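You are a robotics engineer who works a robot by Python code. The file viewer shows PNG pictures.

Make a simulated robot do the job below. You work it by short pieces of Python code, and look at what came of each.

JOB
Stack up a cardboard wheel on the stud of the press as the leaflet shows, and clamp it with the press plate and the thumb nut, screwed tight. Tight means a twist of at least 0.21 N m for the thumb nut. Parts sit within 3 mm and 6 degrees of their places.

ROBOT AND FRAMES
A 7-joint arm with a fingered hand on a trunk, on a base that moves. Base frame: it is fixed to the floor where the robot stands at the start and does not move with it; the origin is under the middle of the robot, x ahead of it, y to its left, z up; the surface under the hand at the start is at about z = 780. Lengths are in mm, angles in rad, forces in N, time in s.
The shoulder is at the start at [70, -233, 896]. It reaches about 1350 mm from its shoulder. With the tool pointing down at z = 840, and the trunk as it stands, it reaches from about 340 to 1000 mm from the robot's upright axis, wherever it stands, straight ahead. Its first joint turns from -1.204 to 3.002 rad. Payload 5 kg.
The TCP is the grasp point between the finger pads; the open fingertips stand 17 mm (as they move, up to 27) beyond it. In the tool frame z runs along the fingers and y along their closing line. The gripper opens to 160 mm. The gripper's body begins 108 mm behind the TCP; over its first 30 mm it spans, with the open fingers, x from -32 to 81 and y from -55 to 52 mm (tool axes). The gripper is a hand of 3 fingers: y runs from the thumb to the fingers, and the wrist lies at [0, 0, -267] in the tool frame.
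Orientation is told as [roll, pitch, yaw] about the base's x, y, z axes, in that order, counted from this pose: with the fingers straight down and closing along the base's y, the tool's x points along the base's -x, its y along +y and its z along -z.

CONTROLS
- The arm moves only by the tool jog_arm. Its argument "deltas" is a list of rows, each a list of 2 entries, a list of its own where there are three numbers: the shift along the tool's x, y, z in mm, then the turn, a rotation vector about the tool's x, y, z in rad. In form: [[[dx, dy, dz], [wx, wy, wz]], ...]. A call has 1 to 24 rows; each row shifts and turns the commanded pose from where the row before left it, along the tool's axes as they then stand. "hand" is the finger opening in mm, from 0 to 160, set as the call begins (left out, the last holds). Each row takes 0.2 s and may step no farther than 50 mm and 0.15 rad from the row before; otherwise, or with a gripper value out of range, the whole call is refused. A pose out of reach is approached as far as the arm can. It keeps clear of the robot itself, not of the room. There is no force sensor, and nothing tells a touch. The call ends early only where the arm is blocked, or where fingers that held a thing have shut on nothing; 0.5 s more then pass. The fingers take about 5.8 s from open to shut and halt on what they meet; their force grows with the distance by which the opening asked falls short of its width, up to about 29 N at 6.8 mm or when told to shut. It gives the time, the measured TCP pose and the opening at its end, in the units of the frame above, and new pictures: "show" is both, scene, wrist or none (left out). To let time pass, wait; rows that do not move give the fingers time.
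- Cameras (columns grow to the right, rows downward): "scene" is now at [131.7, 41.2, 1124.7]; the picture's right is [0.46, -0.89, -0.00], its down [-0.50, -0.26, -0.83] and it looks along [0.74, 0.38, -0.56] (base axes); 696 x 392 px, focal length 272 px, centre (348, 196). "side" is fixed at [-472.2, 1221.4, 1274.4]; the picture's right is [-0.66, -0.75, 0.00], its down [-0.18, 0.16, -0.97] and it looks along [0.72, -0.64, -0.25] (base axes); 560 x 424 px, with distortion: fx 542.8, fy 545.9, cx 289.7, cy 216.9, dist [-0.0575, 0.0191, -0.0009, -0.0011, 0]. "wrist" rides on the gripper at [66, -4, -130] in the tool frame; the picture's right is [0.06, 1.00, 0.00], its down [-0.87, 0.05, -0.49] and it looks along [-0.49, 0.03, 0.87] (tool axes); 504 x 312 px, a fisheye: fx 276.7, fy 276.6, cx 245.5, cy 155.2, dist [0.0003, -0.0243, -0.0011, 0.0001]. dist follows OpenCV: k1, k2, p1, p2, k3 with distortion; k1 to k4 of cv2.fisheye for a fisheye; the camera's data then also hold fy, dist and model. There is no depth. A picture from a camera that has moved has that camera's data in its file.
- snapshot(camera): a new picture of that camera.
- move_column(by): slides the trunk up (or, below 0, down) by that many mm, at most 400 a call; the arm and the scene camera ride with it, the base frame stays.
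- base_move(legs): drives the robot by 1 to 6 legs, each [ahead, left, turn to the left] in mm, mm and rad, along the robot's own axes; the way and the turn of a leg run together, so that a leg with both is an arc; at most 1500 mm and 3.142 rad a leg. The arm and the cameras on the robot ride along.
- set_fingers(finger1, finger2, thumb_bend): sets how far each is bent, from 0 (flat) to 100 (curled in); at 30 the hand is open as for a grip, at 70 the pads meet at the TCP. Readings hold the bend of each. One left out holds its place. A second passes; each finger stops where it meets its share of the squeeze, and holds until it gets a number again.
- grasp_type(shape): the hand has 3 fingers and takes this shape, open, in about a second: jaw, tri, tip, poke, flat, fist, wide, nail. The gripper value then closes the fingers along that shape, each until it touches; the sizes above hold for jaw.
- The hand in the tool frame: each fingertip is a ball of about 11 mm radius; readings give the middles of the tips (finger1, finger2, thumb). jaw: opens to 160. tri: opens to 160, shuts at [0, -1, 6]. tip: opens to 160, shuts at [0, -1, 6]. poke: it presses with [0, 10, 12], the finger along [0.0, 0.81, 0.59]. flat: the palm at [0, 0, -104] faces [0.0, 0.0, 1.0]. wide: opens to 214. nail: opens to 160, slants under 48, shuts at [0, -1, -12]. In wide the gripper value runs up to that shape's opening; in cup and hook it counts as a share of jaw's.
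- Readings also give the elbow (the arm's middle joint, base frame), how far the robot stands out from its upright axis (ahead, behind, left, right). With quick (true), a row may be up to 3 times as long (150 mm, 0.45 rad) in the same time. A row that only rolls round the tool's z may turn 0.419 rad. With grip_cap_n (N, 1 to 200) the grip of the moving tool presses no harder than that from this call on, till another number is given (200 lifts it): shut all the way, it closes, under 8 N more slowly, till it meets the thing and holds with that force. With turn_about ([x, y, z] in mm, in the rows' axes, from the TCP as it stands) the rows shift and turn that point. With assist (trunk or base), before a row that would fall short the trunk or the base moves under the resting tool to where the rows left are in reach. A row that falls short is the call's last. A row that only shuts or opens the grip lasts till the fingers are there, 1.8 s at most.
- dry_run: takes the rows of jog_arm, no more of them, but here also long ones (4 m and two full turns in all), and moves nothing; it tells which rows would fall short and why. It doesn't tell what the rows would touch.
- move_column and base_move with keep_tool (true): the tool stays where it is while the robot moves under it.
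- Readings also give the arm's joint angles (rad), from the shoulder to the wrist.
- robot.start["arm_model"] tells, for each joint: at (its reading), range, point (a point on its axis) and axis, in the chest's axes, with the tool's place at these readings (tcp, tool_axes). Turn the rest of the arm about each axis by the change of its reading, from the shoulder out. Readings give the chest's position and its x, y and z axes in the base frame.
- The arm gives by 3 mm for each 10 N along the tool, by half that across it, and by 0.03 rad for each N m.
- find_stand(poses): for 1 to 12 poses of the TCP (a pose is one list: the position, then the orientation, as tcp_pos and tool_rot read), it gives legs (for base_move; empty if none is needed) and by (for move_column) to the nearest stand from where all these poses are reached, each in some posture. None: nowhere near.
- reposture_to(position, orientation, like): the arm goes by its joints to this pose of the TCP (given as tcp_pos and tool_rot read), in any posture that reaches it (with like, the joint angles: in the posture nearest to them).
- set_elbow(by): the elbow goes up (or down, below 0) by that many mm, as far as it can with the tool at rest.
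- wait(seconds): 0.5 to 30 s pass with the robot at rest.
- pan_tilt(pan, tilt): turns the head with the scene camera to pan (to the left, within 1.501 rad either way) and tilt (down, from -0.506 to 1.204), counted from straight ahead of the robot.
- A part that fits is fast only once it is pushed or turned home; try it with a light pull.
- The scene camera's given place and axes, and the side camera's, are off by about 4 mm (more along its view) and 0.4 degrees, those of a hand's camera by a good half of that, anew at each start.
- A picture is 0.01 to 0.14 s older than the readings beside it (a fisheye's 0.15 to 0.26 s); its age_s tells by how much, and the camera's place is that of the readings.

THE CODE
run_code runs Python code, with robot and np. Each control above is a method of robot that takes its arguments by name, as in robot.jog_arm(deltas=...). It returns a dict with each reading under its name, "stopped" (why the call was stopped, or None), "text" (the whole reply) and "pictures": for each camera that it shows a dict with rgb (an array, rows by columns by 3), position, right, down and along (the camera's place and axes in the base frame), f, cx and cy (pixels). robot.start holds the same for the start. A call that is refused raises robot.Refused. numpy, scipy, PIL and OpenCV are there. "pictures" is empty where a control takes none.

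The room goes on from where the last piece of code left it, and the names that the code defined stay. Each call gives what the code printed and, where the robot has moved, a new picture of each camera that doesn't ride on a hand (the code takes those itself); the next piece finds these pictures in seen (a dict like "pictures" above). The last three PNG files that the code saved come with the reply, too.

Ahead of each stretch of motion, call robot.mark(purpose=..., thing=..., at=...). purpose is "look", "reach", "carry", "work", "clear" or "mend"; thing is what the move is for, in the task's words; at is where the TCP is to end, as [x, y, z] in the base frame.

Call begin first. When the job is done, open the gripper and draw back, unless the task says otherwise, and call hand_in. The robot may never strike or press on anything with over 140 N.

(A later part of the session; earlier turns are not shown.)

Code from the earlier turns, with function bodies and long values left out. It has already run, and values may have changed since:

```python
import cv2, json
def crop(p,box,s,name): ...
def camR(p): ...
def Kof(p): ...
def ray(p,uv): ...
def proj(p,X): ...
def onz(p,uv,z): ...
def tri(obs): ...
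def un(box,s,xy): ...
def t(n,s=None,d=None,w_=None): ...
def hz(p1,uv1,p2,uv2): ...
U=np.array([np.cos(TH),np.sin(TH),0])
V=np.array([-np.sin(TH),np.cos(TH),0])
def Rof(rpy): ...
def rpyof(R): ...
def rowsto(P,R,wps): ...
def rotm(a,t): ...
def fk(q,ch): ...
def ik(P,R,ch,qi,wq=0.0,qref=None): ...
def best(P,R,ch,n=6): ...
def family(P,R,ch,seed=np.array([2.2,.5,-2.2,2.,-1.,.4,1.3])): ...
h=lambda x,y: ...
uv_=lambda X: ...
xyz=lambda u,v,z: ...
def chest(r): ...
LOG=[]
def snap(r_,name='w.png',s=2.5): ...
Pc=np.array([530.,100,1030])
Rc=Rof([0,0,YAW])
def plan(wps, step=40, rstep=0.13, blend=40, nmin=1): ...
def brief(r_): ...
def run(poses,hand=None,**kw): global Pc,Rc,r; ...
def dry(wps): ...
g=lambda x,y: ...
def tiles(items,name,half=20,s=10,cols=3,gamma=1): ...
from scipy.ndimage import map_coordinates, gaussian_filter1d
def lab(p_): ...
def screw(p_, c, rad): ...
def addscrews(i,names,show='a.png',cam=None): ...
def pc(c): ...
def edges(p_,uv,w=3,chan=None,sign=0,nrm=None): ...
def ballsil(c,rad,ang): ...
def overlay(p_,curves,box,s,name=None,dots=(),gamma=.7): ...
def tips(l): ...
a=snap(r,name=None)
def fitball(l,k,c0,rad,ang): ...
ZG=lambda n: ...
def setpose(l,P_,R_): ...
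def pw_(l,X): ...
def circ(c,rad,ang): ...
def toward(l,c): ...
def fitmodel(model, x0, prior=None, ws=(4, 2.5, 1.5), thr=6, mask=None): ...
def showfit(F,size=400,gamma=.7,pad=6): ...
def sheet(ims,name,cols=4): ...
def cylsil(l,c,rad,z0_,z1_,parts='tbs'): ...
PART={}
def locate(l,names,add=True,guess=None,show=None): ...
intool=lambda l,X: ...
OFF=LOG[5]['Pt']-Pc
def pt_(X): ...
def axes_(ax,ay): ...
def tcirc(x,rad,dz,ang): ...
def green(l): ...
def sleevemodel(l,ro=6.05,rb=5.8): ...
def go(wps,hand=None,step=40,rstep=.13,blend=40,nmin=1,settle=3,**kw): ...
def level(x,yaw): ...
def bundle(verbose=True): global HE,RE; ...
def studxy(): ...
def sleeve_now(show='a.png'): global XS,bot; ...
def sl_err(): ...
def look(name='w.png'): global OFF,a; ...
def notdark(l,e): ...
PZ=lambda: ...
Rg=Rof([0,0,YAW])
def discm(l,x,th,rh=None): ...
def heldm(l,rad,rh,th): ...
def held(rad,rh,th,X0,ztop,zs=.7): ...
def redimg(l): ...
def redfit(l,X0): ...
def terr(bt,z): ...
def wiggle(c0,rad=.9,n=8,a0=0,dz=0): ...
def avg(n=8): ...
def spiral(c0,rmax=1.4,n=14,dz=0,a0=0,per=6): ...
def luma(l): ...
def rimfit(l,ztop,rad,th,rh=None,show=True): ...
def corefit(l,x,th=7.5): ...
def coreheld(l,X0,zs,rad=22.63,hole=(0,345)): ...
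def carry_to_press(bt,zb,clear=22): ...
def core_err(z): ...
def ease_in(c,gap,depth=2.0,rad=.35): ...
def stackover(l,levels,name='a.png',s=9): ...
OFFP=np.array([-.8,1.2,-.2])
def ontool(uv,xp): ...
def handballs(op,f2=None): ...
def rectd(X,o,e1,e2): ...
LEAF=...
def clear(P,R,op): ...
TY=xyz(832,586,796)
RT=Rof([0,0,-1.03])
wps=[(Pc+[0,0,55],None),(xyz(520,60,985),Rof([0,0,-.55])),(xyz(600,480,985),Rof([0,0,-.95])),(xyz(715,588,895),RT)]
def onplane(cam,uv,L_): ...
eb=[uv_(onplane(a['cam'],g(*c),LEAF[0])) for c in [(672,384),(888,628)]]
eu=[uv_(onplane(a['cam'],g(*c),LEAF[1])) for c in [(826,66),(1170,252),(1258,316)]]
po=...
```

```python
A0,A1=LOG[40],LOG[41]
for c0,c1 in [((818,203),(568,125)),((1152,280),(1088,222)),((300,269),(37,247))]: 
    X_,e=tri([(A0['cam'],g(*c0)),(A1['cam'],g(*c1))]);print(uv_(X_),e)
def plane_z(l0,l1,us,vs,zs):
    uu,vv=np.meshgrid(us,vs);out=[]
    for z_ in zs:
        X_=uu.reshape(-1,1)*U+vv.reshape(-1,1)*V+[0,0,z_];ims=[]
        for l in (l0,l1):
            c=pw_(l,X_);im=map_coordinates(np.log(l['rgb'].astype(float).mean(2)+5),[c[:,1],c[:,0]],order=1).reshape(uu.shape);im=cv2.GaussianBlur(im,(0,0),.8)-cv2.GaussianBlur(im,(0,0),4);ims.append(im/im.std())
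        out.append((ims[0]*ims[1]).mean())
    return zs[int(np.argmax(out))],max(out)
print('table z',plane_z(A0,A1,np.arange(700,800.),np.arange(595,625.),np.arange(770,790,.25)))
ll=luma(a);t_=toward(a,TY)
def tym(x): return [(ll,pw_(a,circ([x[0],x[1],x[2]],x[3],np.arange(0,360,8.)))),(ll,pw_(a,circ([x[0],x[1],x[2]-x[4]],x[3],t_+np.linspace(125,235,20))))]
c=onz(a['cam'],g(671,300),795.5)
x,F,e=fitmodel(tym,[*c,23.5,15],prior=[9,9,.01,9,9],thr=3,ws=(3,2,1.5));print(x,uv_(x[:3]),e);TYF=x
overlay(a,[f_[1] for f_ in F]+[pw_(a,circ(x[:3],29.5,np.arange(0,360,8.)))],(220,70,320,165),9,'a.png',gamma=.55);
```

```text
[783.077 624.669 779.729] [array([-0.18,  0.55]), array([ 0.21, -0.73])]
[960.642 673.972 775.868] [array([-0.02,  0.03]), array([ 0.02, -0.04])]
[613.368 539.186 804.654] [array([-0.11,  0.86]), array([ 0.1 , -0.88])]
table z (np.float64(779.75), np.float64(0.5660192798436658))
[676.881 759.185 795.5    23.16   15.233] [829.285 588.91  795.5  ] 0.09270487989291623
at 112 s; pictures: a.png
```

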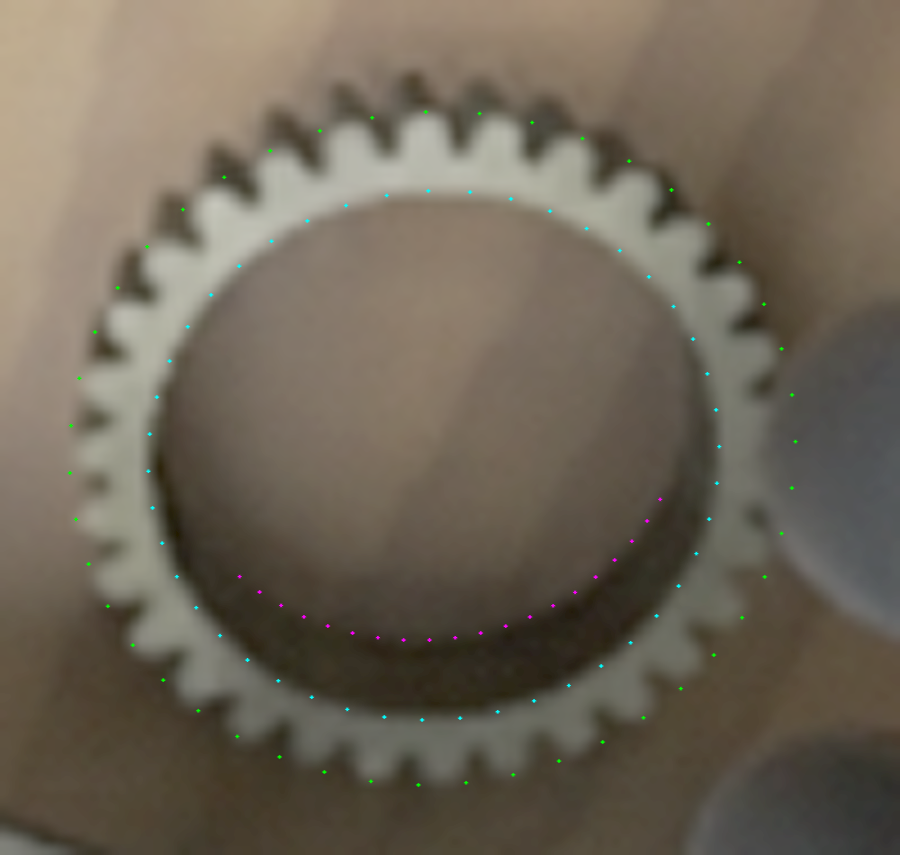

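```python
LEAF[0]=(xyz(761,537.5,782),*LEAF[0][1:]);LEAF[1]=(xyz(756,671,782),*LEAF[1][1:])
tg=np.array([TYF[0],TYF[1],798.4])-RT@[-.2,1.6,0];o=np.array([-.8,1.6,-.3])
po=plan([(tg-o+[0,0,27],None),(tg-o,None)],step=14,blend=8);print(np.min([clear(p_+o,r_,66) for p_,r_ in po],0))
robot.mark(purpose='reach',thing='the tyre ring',at=tg.tolist())
run(po+[po[-1]]);look(None)
def tyheld(l,X0,zs=.01,rs=9,ws=(3,2,1.5)):
    ll=luma(l);x,F,e=fitmodel(lambda x:[(ll,pt_(tcirc(x,x[5],0,np.arange(0,360,8.))))],X0,thr=3,prior=[5,5,zs,.05,.05,rs],ws=ws);print('tyre in hand',x,e);return x,F
X0=np.r_[intool(a,[TYF[0],TYF[1],795.2]),0,0,23.2];print(X0);x,F=tyheld(a,X0,5,.01)
if abs(x[0])<2.5 and abs(x[1]-1.6)<3.5:
    run([(Pc,Rc)]*3,hand=0,grip_cap_n=9)
    look();x,F=tyheld(a,x,5,.01)
sheet(showfit(F,700,pad=25,gamma=.55),'a.png',1)
```

```text
[ 19.5  22.8 479.7]
t 113.3 stop None tcp [676.7, 758.5, 798.5] [-0.004, 0.0, -1.027] err [ 0.494  1.567 -0.2  ] open 65.6 [54.0, 54.0, 54.0] [[14.7, 43.2, 5.8], [-15.1, 43.1, 5.6], [-0.3, -44.7, 4.3]] q [1.758, -0.171, -2.066, 1.243, -1.122, 0.337, 2.386] elbow v 299
{"joints allow a turn about the tool's z of": [0.698, -2.443]}
pic 42
true tcp [677.342 758.759 799.413] [-0.004  0.001 -1.027] true-cmd [1.136 1.826 0.713]
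[ 0.6   -0.159  4.214  0.     0.    23.2  ]
tyre in hand [ 0.269  0.548  6.59  -0.003  0.011 23.2  ] 0.08929856947216908
t 115.0 stop None tcp [676.8, 758.4, 798.3] [-0.002, 0.002, -1.027] err [ 0.594  1.467 -0.4  ] open 49.9 [57.0, 58.0, 58.0] [[14.3, 35.7, 6.9], [-14.4, 34.9, 5.8], [0.2, -35.8, 4.8]] q [1.758, -0.171, -2.065, 1.243, -1.122, 0.337, 2.386] elbow v 298
{"joints allow a turn about the tool's z of": [0.698, -2.443]}
pic 43
true tcp [677.468 758.728 799.17 ] [-0.002  0.002 -1.027] true-cmd [1.262 1.795 0.47 ]
tyre in hand [ 0.292  2.088  3.502 -0.004 -0.006 23.2  ] 0.10022787555583998
at 115 s; pictures: scene, side, w.png, a.png
```

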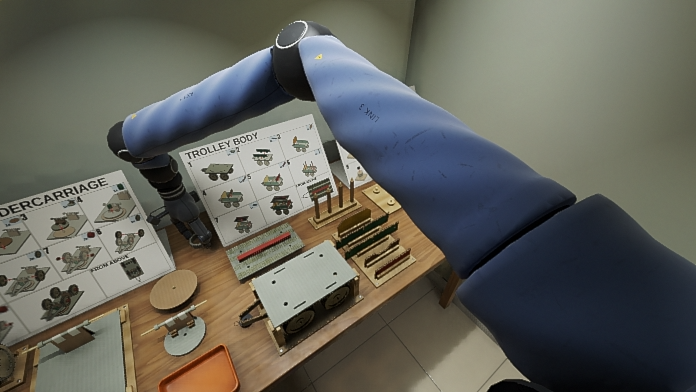

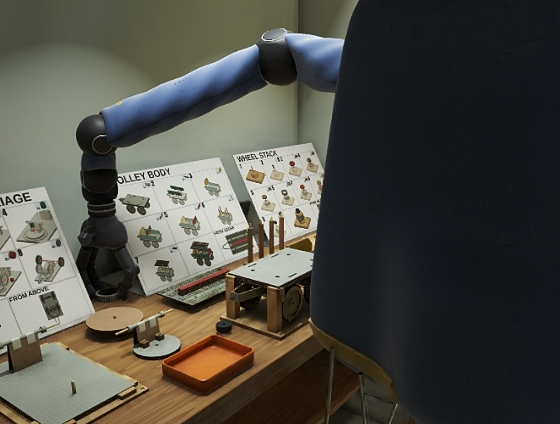

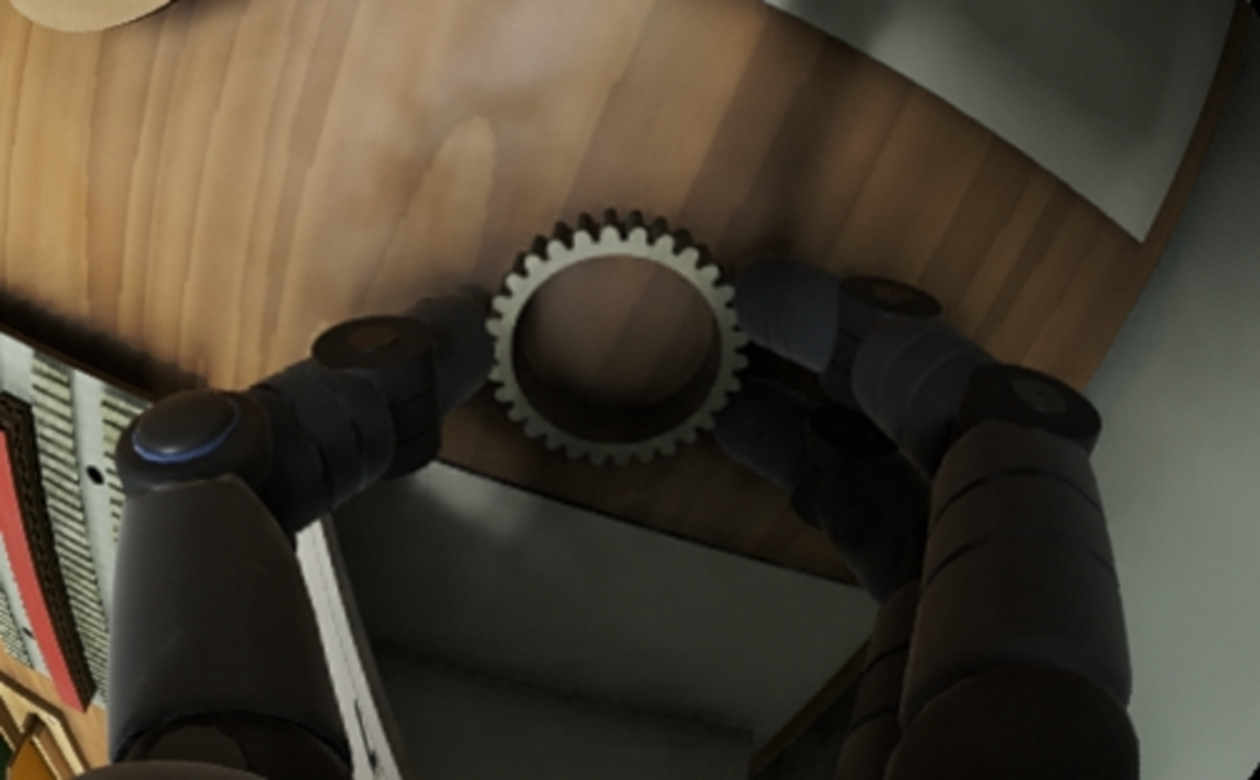

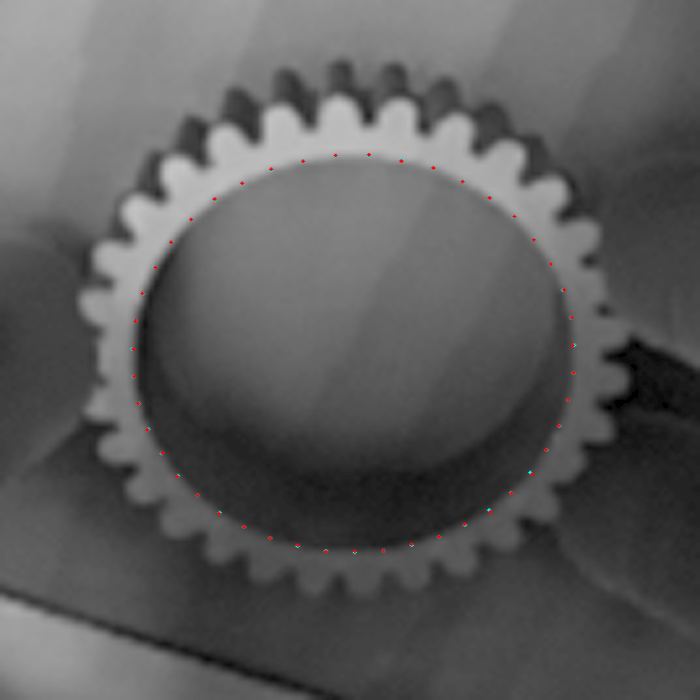

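```python
XT=x.copy()
robot.mark(purpose='carry',thing='the tyre ring',at=[469,4,852])
po=plan([(Pc+[0,0,28],None),(xyz(790,589,862),None),(xyz(715,588,912),None),(xyz(605,555,980),None)],step=35,blend=20);print(np.min([clear(p_+o,r_,50) for p_,r_ in po],0))
run(po+[po[-1]]*3);look();x,F=tyheld(a,XT)
```

```text
[ 21.4  29.  480.7]
t 117.9 stop None tcp [465.6, 677.5, 976.8] [-0.004, 0.002, -1.027] err [-0.227  1.441 -3.2  ] open 49.7 [57.0, 58.0, 58.0] [[14.3, 35.7, 6.9], [-14.7, 36.0, 5.6], [0.2, -35.8, 4.8]] q [1.986, 0.105, -1.806, 1.946, -1.244, 0.314, 2.786] elbow v 159
{"joints allow a turn about the tool's z of": [0.175, -5.934]}
pic 44
screws {'r3': 0.05} shift [ 0.091 -0.171  0.22 ]
true tcp [465.869 677.854 977.087] [-0.004  0.002 -1.027] true-cmd [ 0.042  1.795 -2.913]
tyre in hand [ 0.242  1.982  3.502  0.003 -0.008 23.227] 0.10475926130392531
at 118 s; pictures: scene, side, w.png
```

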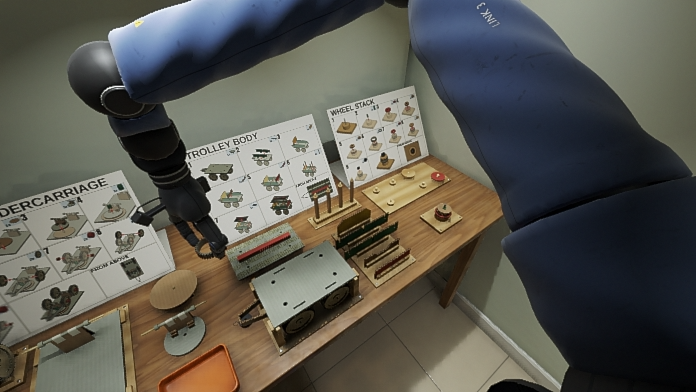

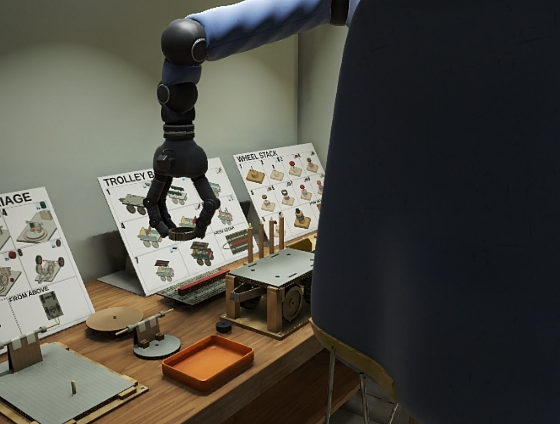

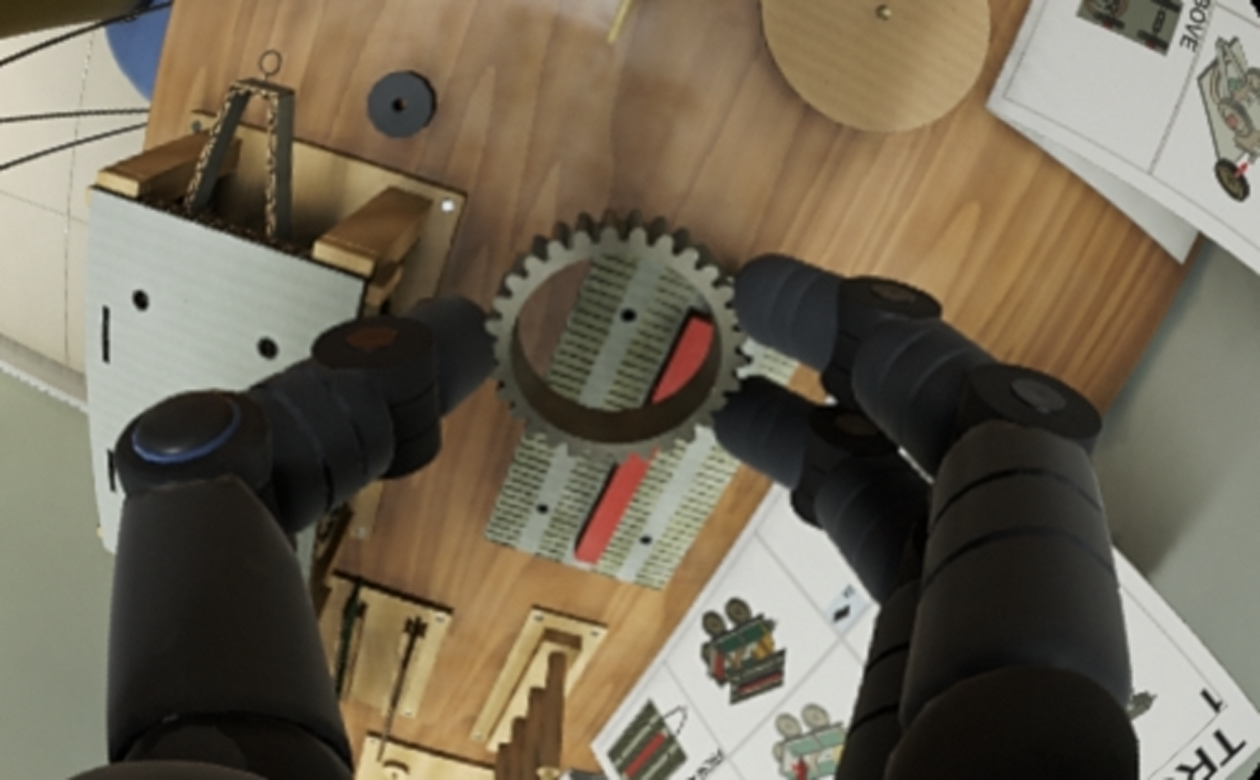

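```python
XT=x.copy();BT=XT[:3]+[0,0,15.2]
l=LOG[39];CT,F,e=fitmodel(lambda x:[(l,pw_(l,circ(x[:3],22.63,np.arange(0,360,8.))))],[*studxy(),830.6],prior=[3,3,.01],ws=(2,1.5,1));print('core top',CT,e,studxy())
tg=np.r_[studxy(),833.5]-Rg@BT-OFFP
wps=[(xyz(560,380,985),Rof([0,0,-.6])),(xyz(510,60,965),Rg),(tg+[0,0,55],None),(tg+[0,0,25],None)]
dry(wps)
po=plan(wps,step=45,blend=60)+[(tg+[0,0,z_],Rg) for z_ in (17,10,4,1,0,0,0)]
robot.mark(purpose='carry',thing='the tyre ring',at=tg.tolist());print(len(po))
run(po);look();x,F=tyheld(a,XT,ws=(1.5,1));d=terr(x[:3]+[0,0,15.2],830.6)
overlay(a,[f_[1] for f_ in F]+[pw_(a,circ(CT,22.63,np.arange(0,360,8.)))],(185,75,310,195),8,'a.png',gamma=.55);
```

```text
core top [469.05    5.475 830.602] 0.20283913421199262 [468.814   6.504]
every row is in reach
fingertips at the last pose, as now bent (base frame): [[491.0, 36.0, 871.0], [507.0, 10.0, 871.0], [437.0, -14.0, 872.0]]
25
t 123.8 stop None tcp [465.7, 4.4, 851.4] [-0.002, -0.001, -0.417] err [-3.328  1.004 -1.002] open 49.7 [57.0, 58.0, 58.0] [[14.3, 35.7, 6.9], [-14.7, 36.0, 5.6], [0.2, -35.8, 4.8]] q [2.091, 1.148, -2.3, 1.948, -1.267, 0.093, 1.07] elbow v -205
{"joints allow a turn about the tool's z of": [1.92, -4.014]}
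pic 45
screws {'p1': 0.08, 'p4': 0.08, 'b1': 0.08, 'r2': 0.08, 'k1': 0.06} shift [ 0.44  -0.37   0.154]
true tcp [466.947   4.032 851.801] [-0.002 -0.002 -0.418] true-cmd [-2.08   0.636 -0.601]
tyre in hand [ 0.264  1.952  3.502  0.006 -0.004 23.163] 0.0883864585134529
to target [ 1.306  0.629 -2.494]
at 124 s; pictures: scene, side, w.png, a.png
```

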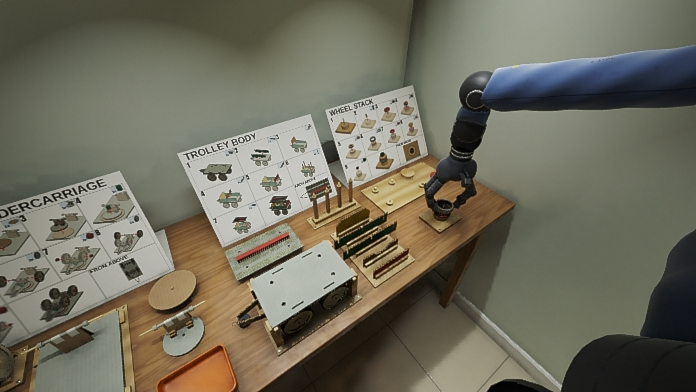

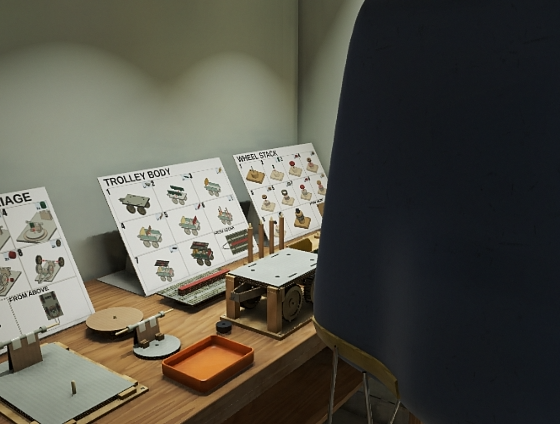

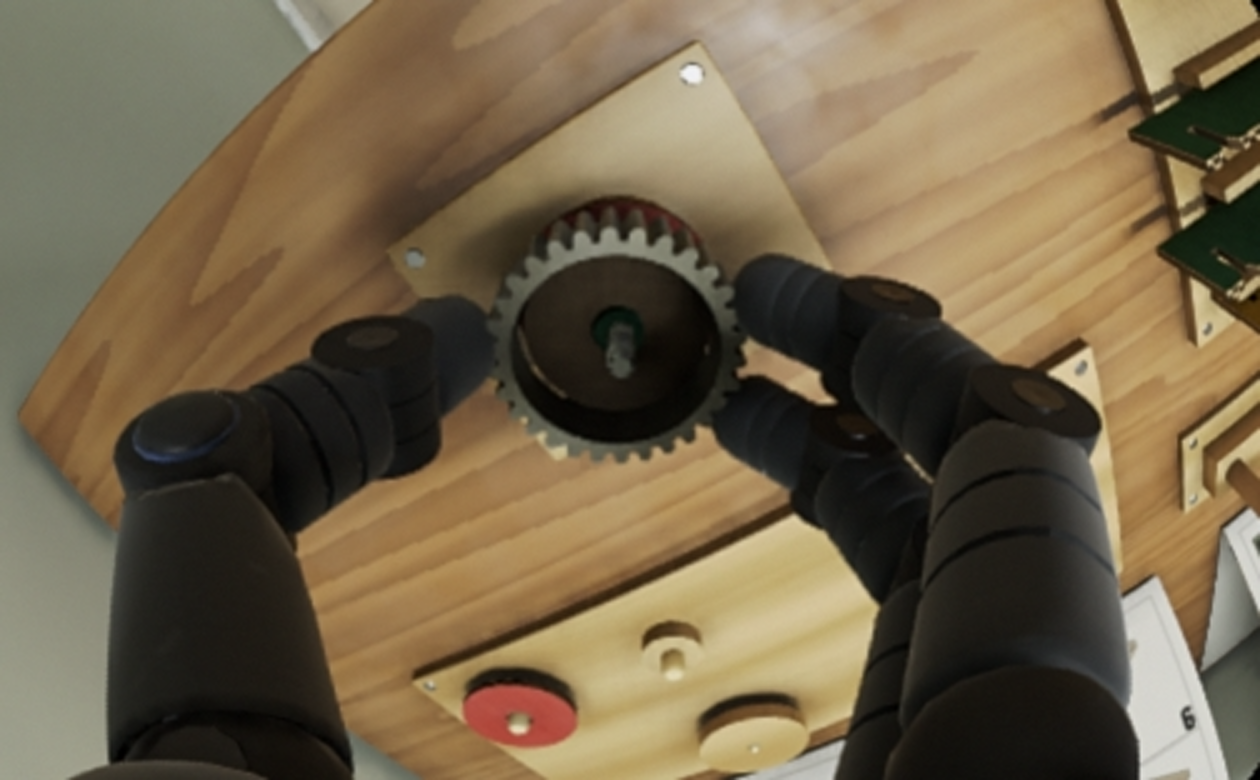

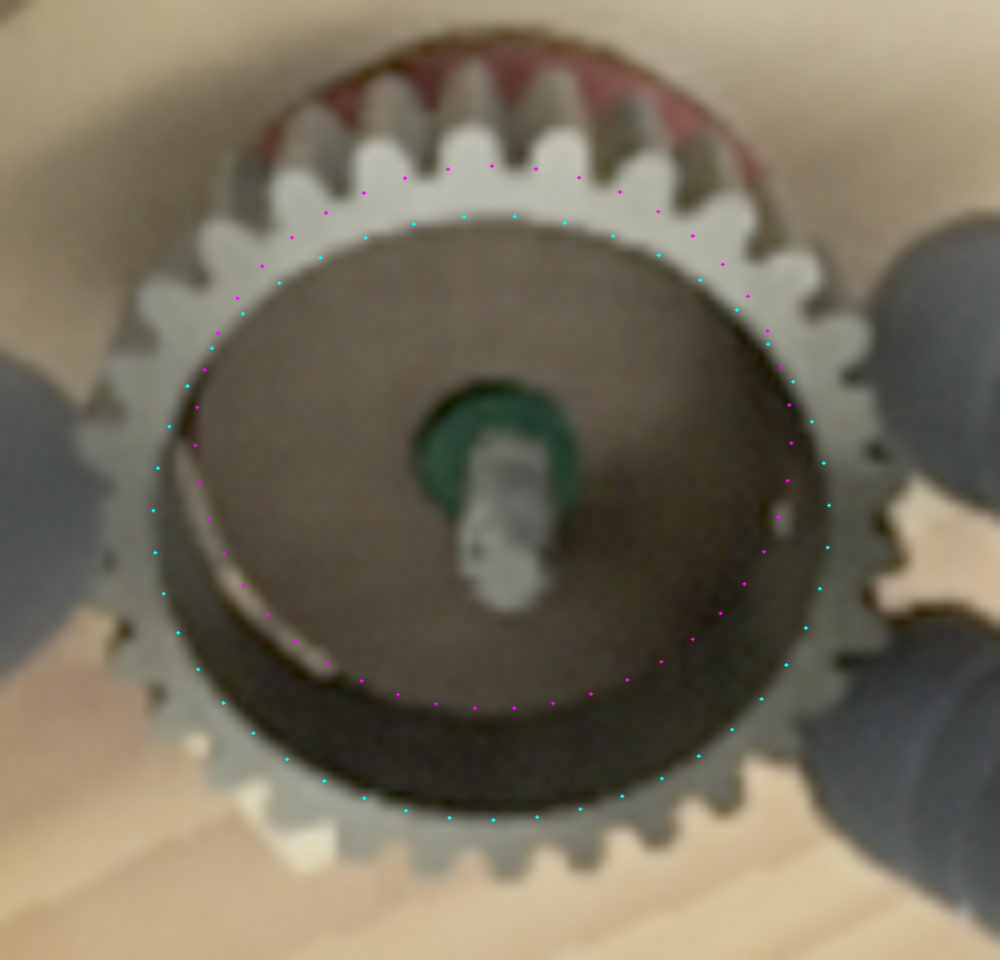

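```python
robot.mark(purpose='carry',thing='the tyre ring',at=[468,4,834.5])
run(ease_in(np.array([.9,-.45,0]),-d[2],depth=2.8,rad=.3))
def ty_err():
    x,F=tyheld(a,XT,ws=(2,1.5,1));d=terr(x[:3]+[0,0,15.2],830.6)
    overlay(a,[f_[1] for f_ in F]+[pw_(a,circ(CT,22.63,np.arange(0,360,8.)))],(185,75,310,195),7,'a.png',gamma=.55);return d
look(None);d=ty_err()
C1,F,e=fitmodel(lambda x:[(m_,pw_(m_,circ(x[:3],x[3],np.arange(0,360,8.)))) for m_ in (LOG[33],LOG[34])],[468.2,6.9,823.2,22.7],ws=(2,1.5,1));print('lower core',C1)
```

```text
t 125.9 stop None tcp [467.9, 3.1, 845.3] [-0.002, -0.001, -0.417] err [-2.028  0.154 -1.807] open 49.7 [57.0, 58.0, 58.0] [[14.3, 35.7, 6.9], [-14.7, 36.0, 5.6], [0.2, -35.8, 4.8]] q [2.079, 1.147, -2.299, 1.941, -1.26, 0.087, 1.066] elbow v -207
{"joints allow a turn about the tool's z of": [1.92, -4.014]}
pic 46
screws {'p1': 0.1, 'p4': 0.12, 'b1': 0.14, 'r2': 0.2, 'k1': 0.12} shift [0.383 0.564 0.967]
true tcp [468.33    3.139 846.331] [-0.002 -0.001 -0.417] true-cmd [-1.598  0.193 -0.776]
tyre in hand [ 0.263  1.972  3.502  0.005 -0.001 23.168] 0.09962433010976723
to target [-0.072  1.495  2.975]
lower core [468.386   6.745 823.41   22.567]
at 126 s; pictures: scene, side, a.png
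```

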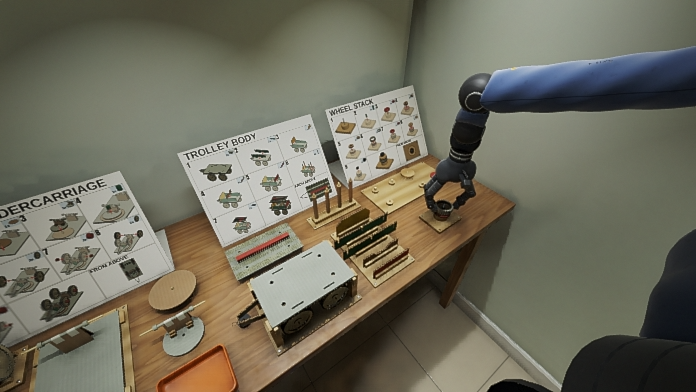

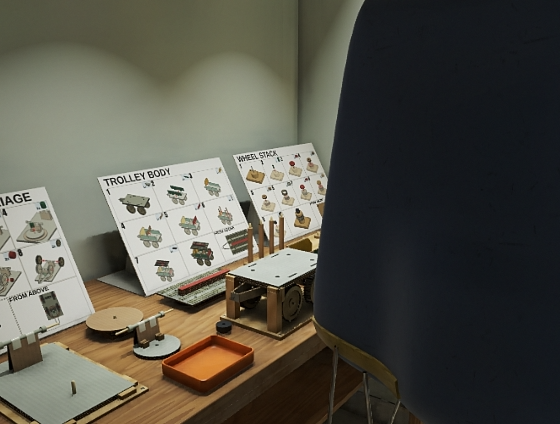

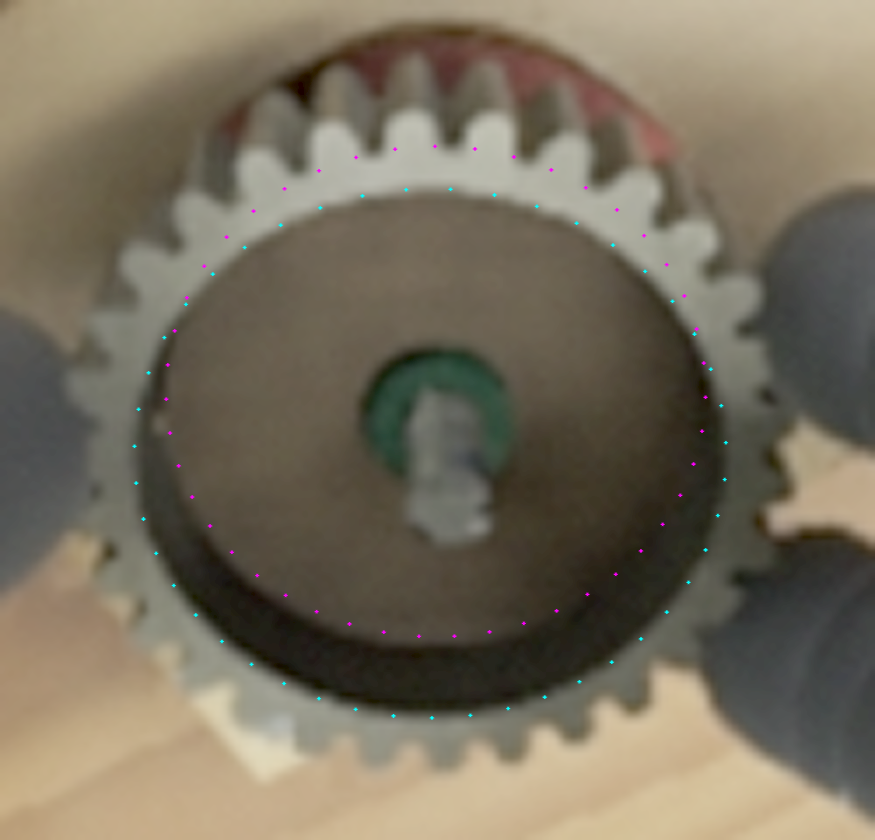

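```python
run([(Pc+np.array(v_),Rc) for v_ in ([-.3,.9,-.5],[-.6,1.6,-1.3],[-.6,1.6,-2.4],[-.5,1.4,-3.6],[-.5,1.4,-4.8],[-.5,1.4,-6],[-.5,1.4,-7],[-.5,1.4,-7],[-.5,1.4,-7])])
look(None);d=ty_err();x,F=tyheld(a,XT,ws=(2,1.5,1))
if OFF[2]<.6 and np.abs(x-XT)[:2].max()<.4 and np.abs(x[3:5]).max()<.02:
    go([(np.r_[Pc[:2],834.8],None)],step=3,settle=2)
    look();d=ty_err()
```

```text
t 127.8 stop None tcp [467.2, 5.0, 838.9] [-0.002, -0.001, -0.417] err [-2.228  0.654 -1.207] open 49.7 [57.0, 58.0, 58.0] [[14.3, 35.7, 6.9], [-14.7, 36.0, 5.6], [0.2, -35.8, 4.8]] q [2.066, 1.145, -2.299, 1.943, -1.251, 0.08, 1.07] elbow v -205
{"joints allow a turn about the tool's z of": [1.92, -4.014]}
pic 47
screws {'p1': 0.1, 'p3': 0.16, 'p4': 0.03, 'b1': 0.06, 'r2': 0.15, 'k1': 0.07} shift [-0.2    0.264  0.747]
true tcp [467.665   5.258 839.71 ] [-0.003 -0.001 -0.417] true-cmd [-1.763  0.912 -0.397]
tyre in hand [ 0.294  1.932  3.502  0.009 -0.001 23.209] 0.0894866432922354
to target [ 0.644 -0.589  9.597]
tyre in hand [ 0.294  1.932  3.502  0.009 -0.001 23.209] 0.0894866432922354
t 129.1 stop None tcp [468.6, 5.5, 834.8] [-0.001, -0.001, -0.417] err [-0.828  1.154  0.   ] open 50.1 [57.0, 58.0, 58.0] [[14.3, 35.7, 6.9], [-14.6, 35.0, 5.9], [0.2, -35.8, 4.8]] q [2.056, 1.145, -2.299, 1.936, -1.243, 0.077, 1.065] elbow v -207
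{"joints allow a turn about the tool's z of": [1.92, -4.014]}
pic 48
screws {'p1': 0.1, 'p3': 0.12, 'p4': 0.12, 'r2': 0.06, 'k1': 0.02} shift [-0.119 -0.838 -0.229]
true tcp [469.037   4.394 834.33 ] [-0.001 -0.    -0.417] true-cmd [-0.39   0.048 -0.47 ]
tyre in hand [ 0.154  1.868  3.502  0.005 -0.006 23.521] 0.0921354489633706
to target [-0.833  0.364 14.975]
at 129 s; pictures: scene, side, w.png, a.png
```

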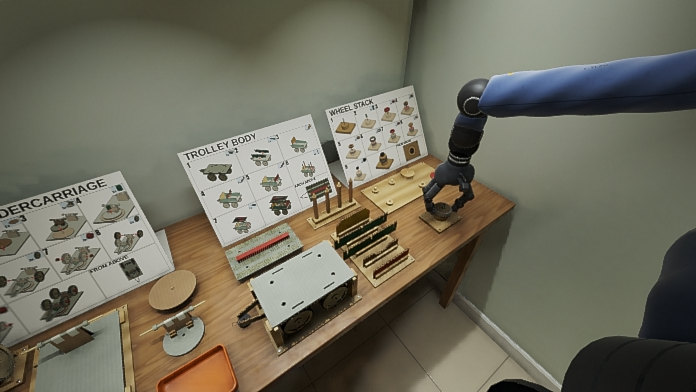

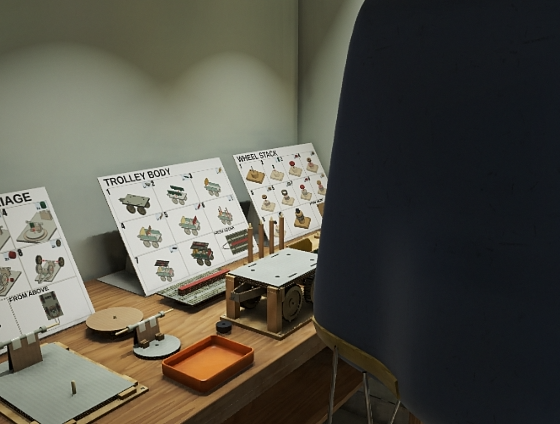

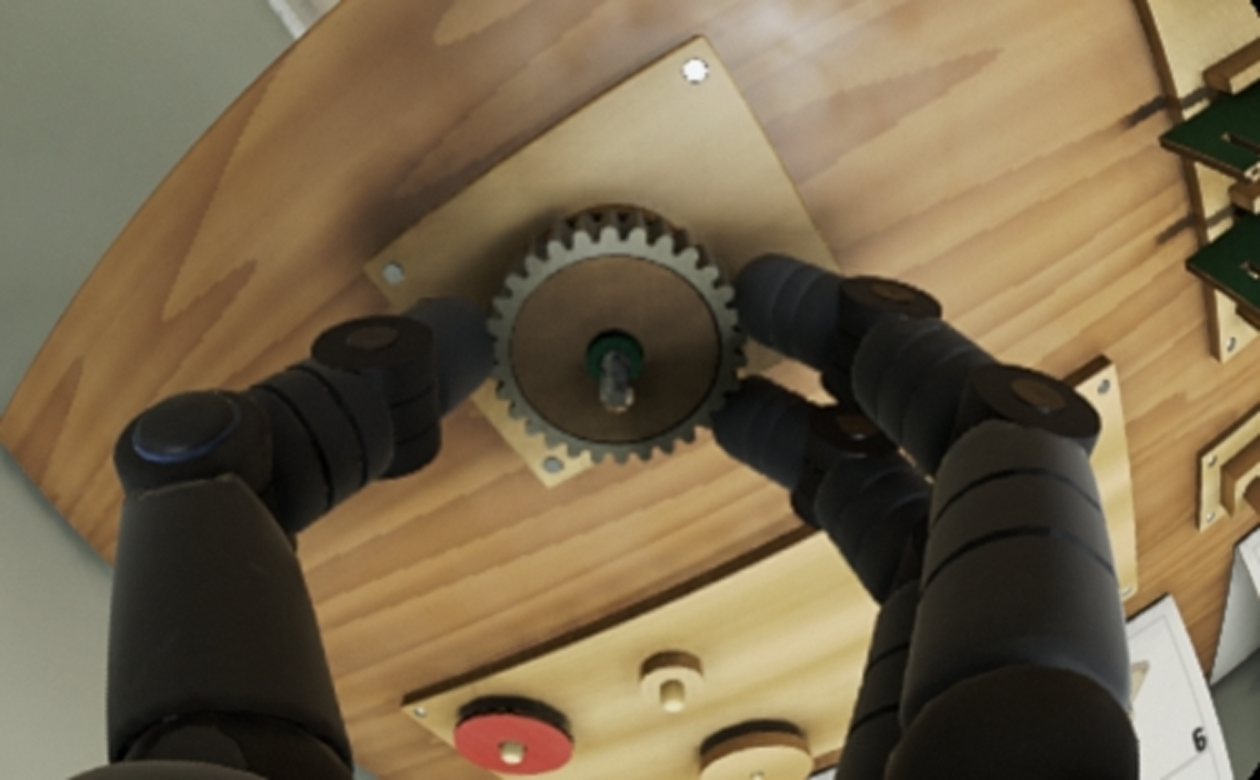

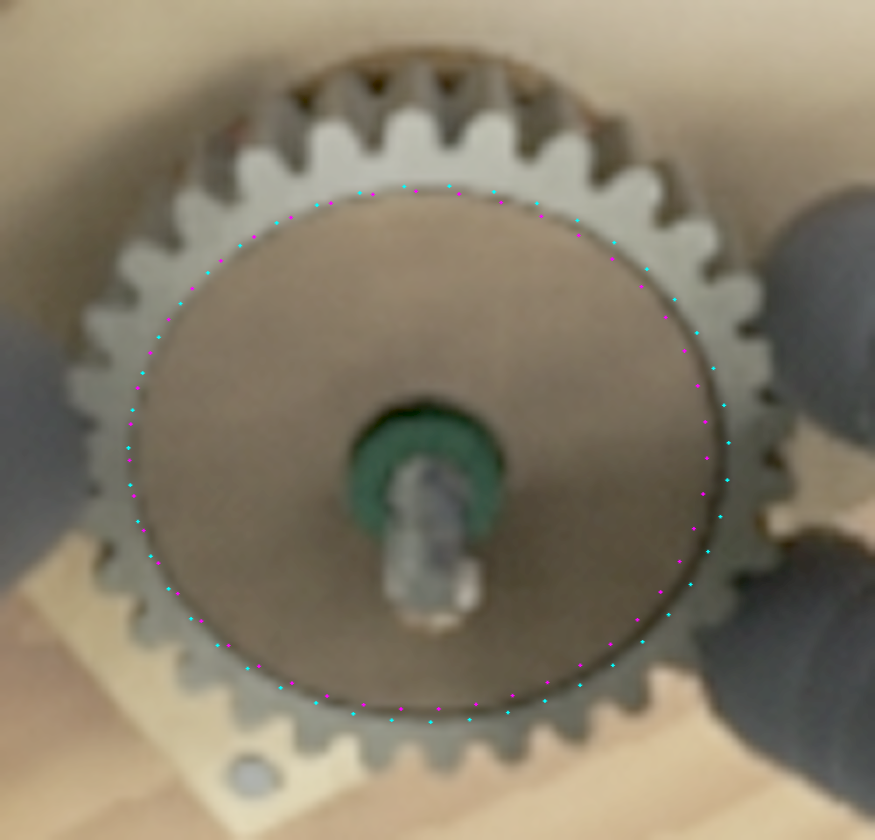

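```python
robot.mark(purpose='clear',thing='the tyre ring',at=[469,4,890])
run([(Pc,Rc)],hand=62)
x,F,e=fitmodel(lambda x:[(luma(LOG[i]),pw_(LOG[i],circ(x[:3],x[3],np.arange(0,360,8.)))) for i in (10,18,30,33,19,21)],PART['redB'],thr=4,ws=(1.5,1));print(x,e);PART['redB']=x
tg=np.array([x[0],x[1],808.8])-Rg@[-.8,1.7,0];OFF0=np.array([-.7,1.1,-.3])
robot.mark(purpose='reach',thing='the second red disc',at=tg.tolist())
go([(Pc+[0,0,58],None),(tg-OFF0+[-10,5,75],None),(tg-OFF0+[0,0,22],None)],step=32,blend=22,settle=3)
look()
y,F,e=fitmodel(lambda y:discm(a,np.r_[y[:2],x[2],y[2]],2.9),[x[0],x[1],x[3]],thr=4,ws=(2.5,1.5,1));print(y,e,intool(a,[y[0],y[1],x[2]]))
```

```text
t 130.1 stop None tcp [468.9, 4.0, 833.6] [-0.002, -0.001, -0.417] err [-0.528 -0.346 -1.2  ] open 61.6 [55.0, 55.0, 55.0] [[15.5, 40.9, 6.1], [-15.1, 40.9, 5.6], [-0.1, -43.3, 5.8]] q [2.056, 1.145, -2.299, 1.936, -1.243, 0.075, 1.066] elbow v -204
{"joints allow a turn about the tool's z of": [1.92, -4.014]}
[ 649.473 -109.24   802.025   27.11 ] 0.1345104175729283
t 133.2 stop None tcp [648.4, -110.9, 827.7] [-0.002, -0.001, -0.417] err [-0.35   0.666 -3.4  ] open 62.3 [55.0, 55.0, 55.0] [[14.5, 42.0, 6.1], [-15.1, 40.9, 5.6], [-0.1, -43.3, 5.8]] q [1.881, 0.915, -2.234, 1.318, -1.21, 0.274, 0.724] elbow v -170
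{"joints allow a turn about the tool's z of": [2.269, -3.84]}
pic 49
screws {'b3': 0.07} shift [0.714 0.022 0.749]
true tcp [ 648.329 -110.655  828.772] [-0.001 -0.001 -0.417] true-cmd [-0.421  0.91  -2.328]
[ 649.472 -109.411   27.221] 0.13801813461988666 [-0.51   1.639 26.745]
at 133 s; pictures: scene, side, w.png
```

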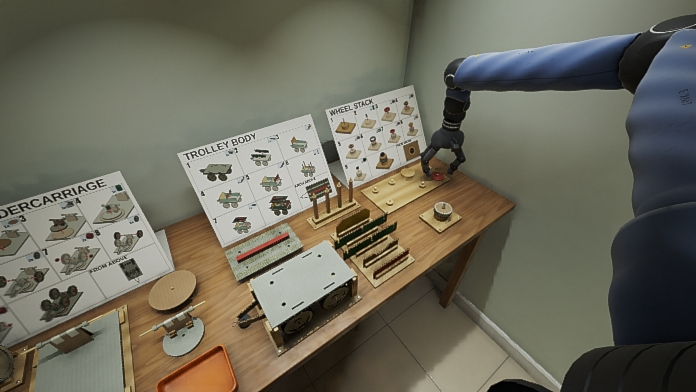

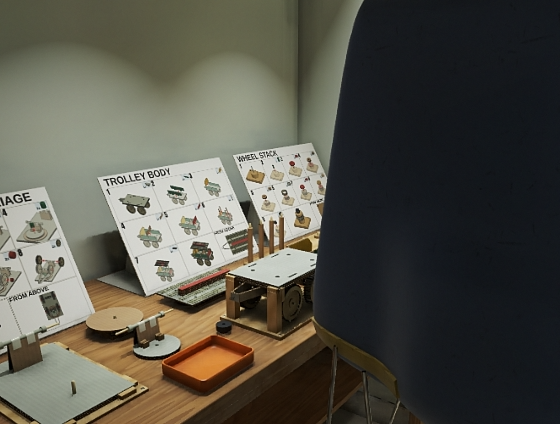

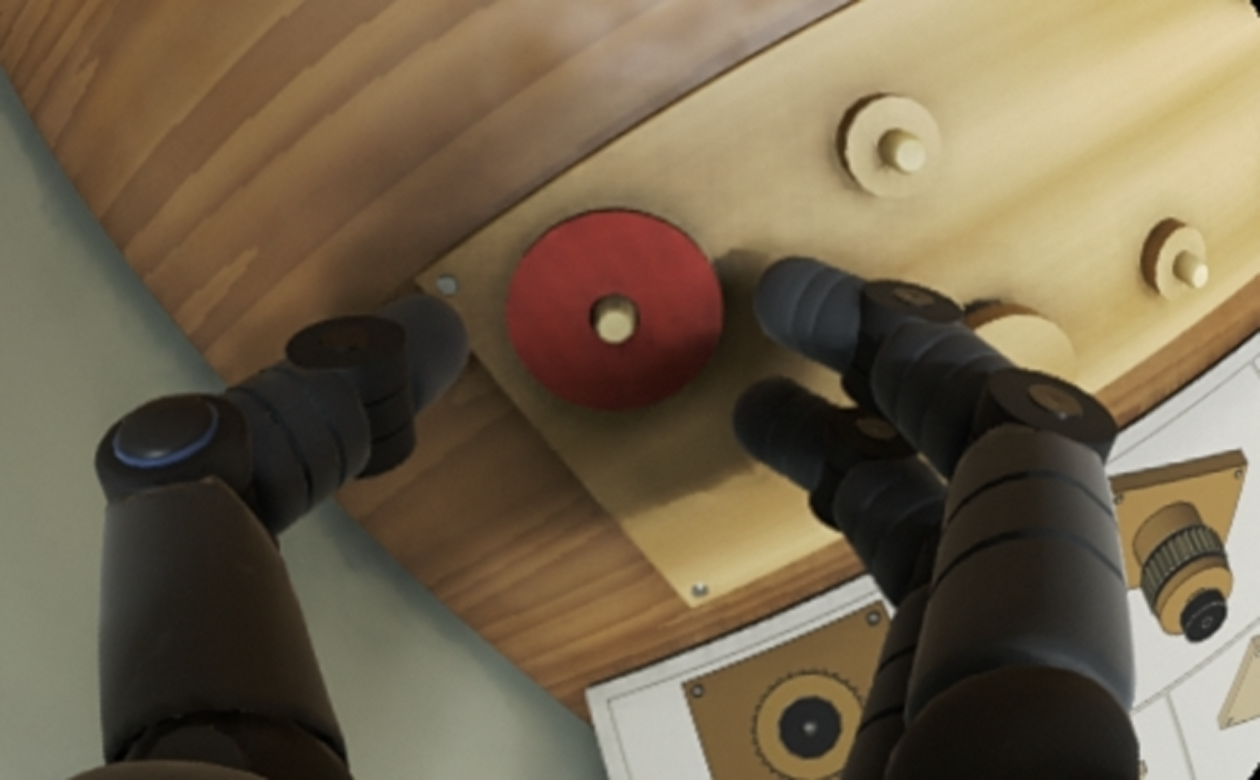

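```python
go([(Pc+[-.2,0,-19.9],None)],step=10,settle=0)
run([(Pc,Rc)]*3,hand=0,grip_cap_n=8)
look()
def redheld(l,X0,zs=.01,hole=(0,345),rad=27.2,th=2.9):
    ll=luma(l)
    m=lambda x:[(l,pt_(tcirc(x,rad,0,np.linspace(128,250,24)))),(ll,pt_(tcirc(x,x[5],0,np.linspace(*hole,40))))]+([(l,pt_(tcirc(x,rad,th,np.linspace(-60,45,20))))] if zs>1 else [])
    x,F,e=fitmodel(m,X0,thr=4,prior=[3,3,zs,.02,.02,.3],ws=(2,1.5,1));print('in hand',x,e);return x,F
X0=np.r_[intool(a,[y[0],y[1],801.7]),0,0,6.2];print(X0)
x,F=redheld(a,X0);x2,F2=redheld(a,x,5);sheet(showfit(F2,500),'a.png',2)
```

```text
t 134.4 stop None tcp [648.6, -110.9, 807.8] [-0.002, 0.001, -0.417] err [ 0.05   0.666 -3.4  ] open 62.3 [55.0, 55.0, 55.0] [[14.5, 42.0, 6.1], [-15.1, 40.9, 5.6], [-0.1, -43.3, 5.8]] q [1.85, 0.911, -2.229, 1.307, -1.189, 0.267, 0.724] elbow v -175
{"joints allow a turn about the tool's z of": [2.269, -3.84]}
t 136.0 stop None tcp [648.7, -110.9, 808.2] [-0.002, -0.001, -0.417] err [ 0.15   0.666 -3.   ] open 45.6 [58.0, 58.0, 59.0] [[15.5, 34.3, 6.5], [-14.8, 33.8, 6.0], [0.5, -34.6, 5.5]] q [1.85, 0.911, -2.229, 1.307, -1.189, 0.267, 0.724] elbow v -175
{"joints allow a turn about the tool's z of": [2.269, -3.84]}
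pic 50
screws {'b3': 0.03} shift [ 0.187 -0.308  0.293]
true tcp [ 649.093 -111.071  809.068] [-0.002 -0.001 -0.418] true-cmd [ 0.544  0.495 -2.132]
[0.334 1.686 7.364 0.    0.    6.2  ]
in hand [-0.037  2.102  7.364 -0.003  0.005  6.304] 0.10769210631688429
in hand [0.497 2.198 6.001 0.017 0.005 6.472] 0.15868409190245691
at 136 s; pictures: scene, side, w.png, a.png
```

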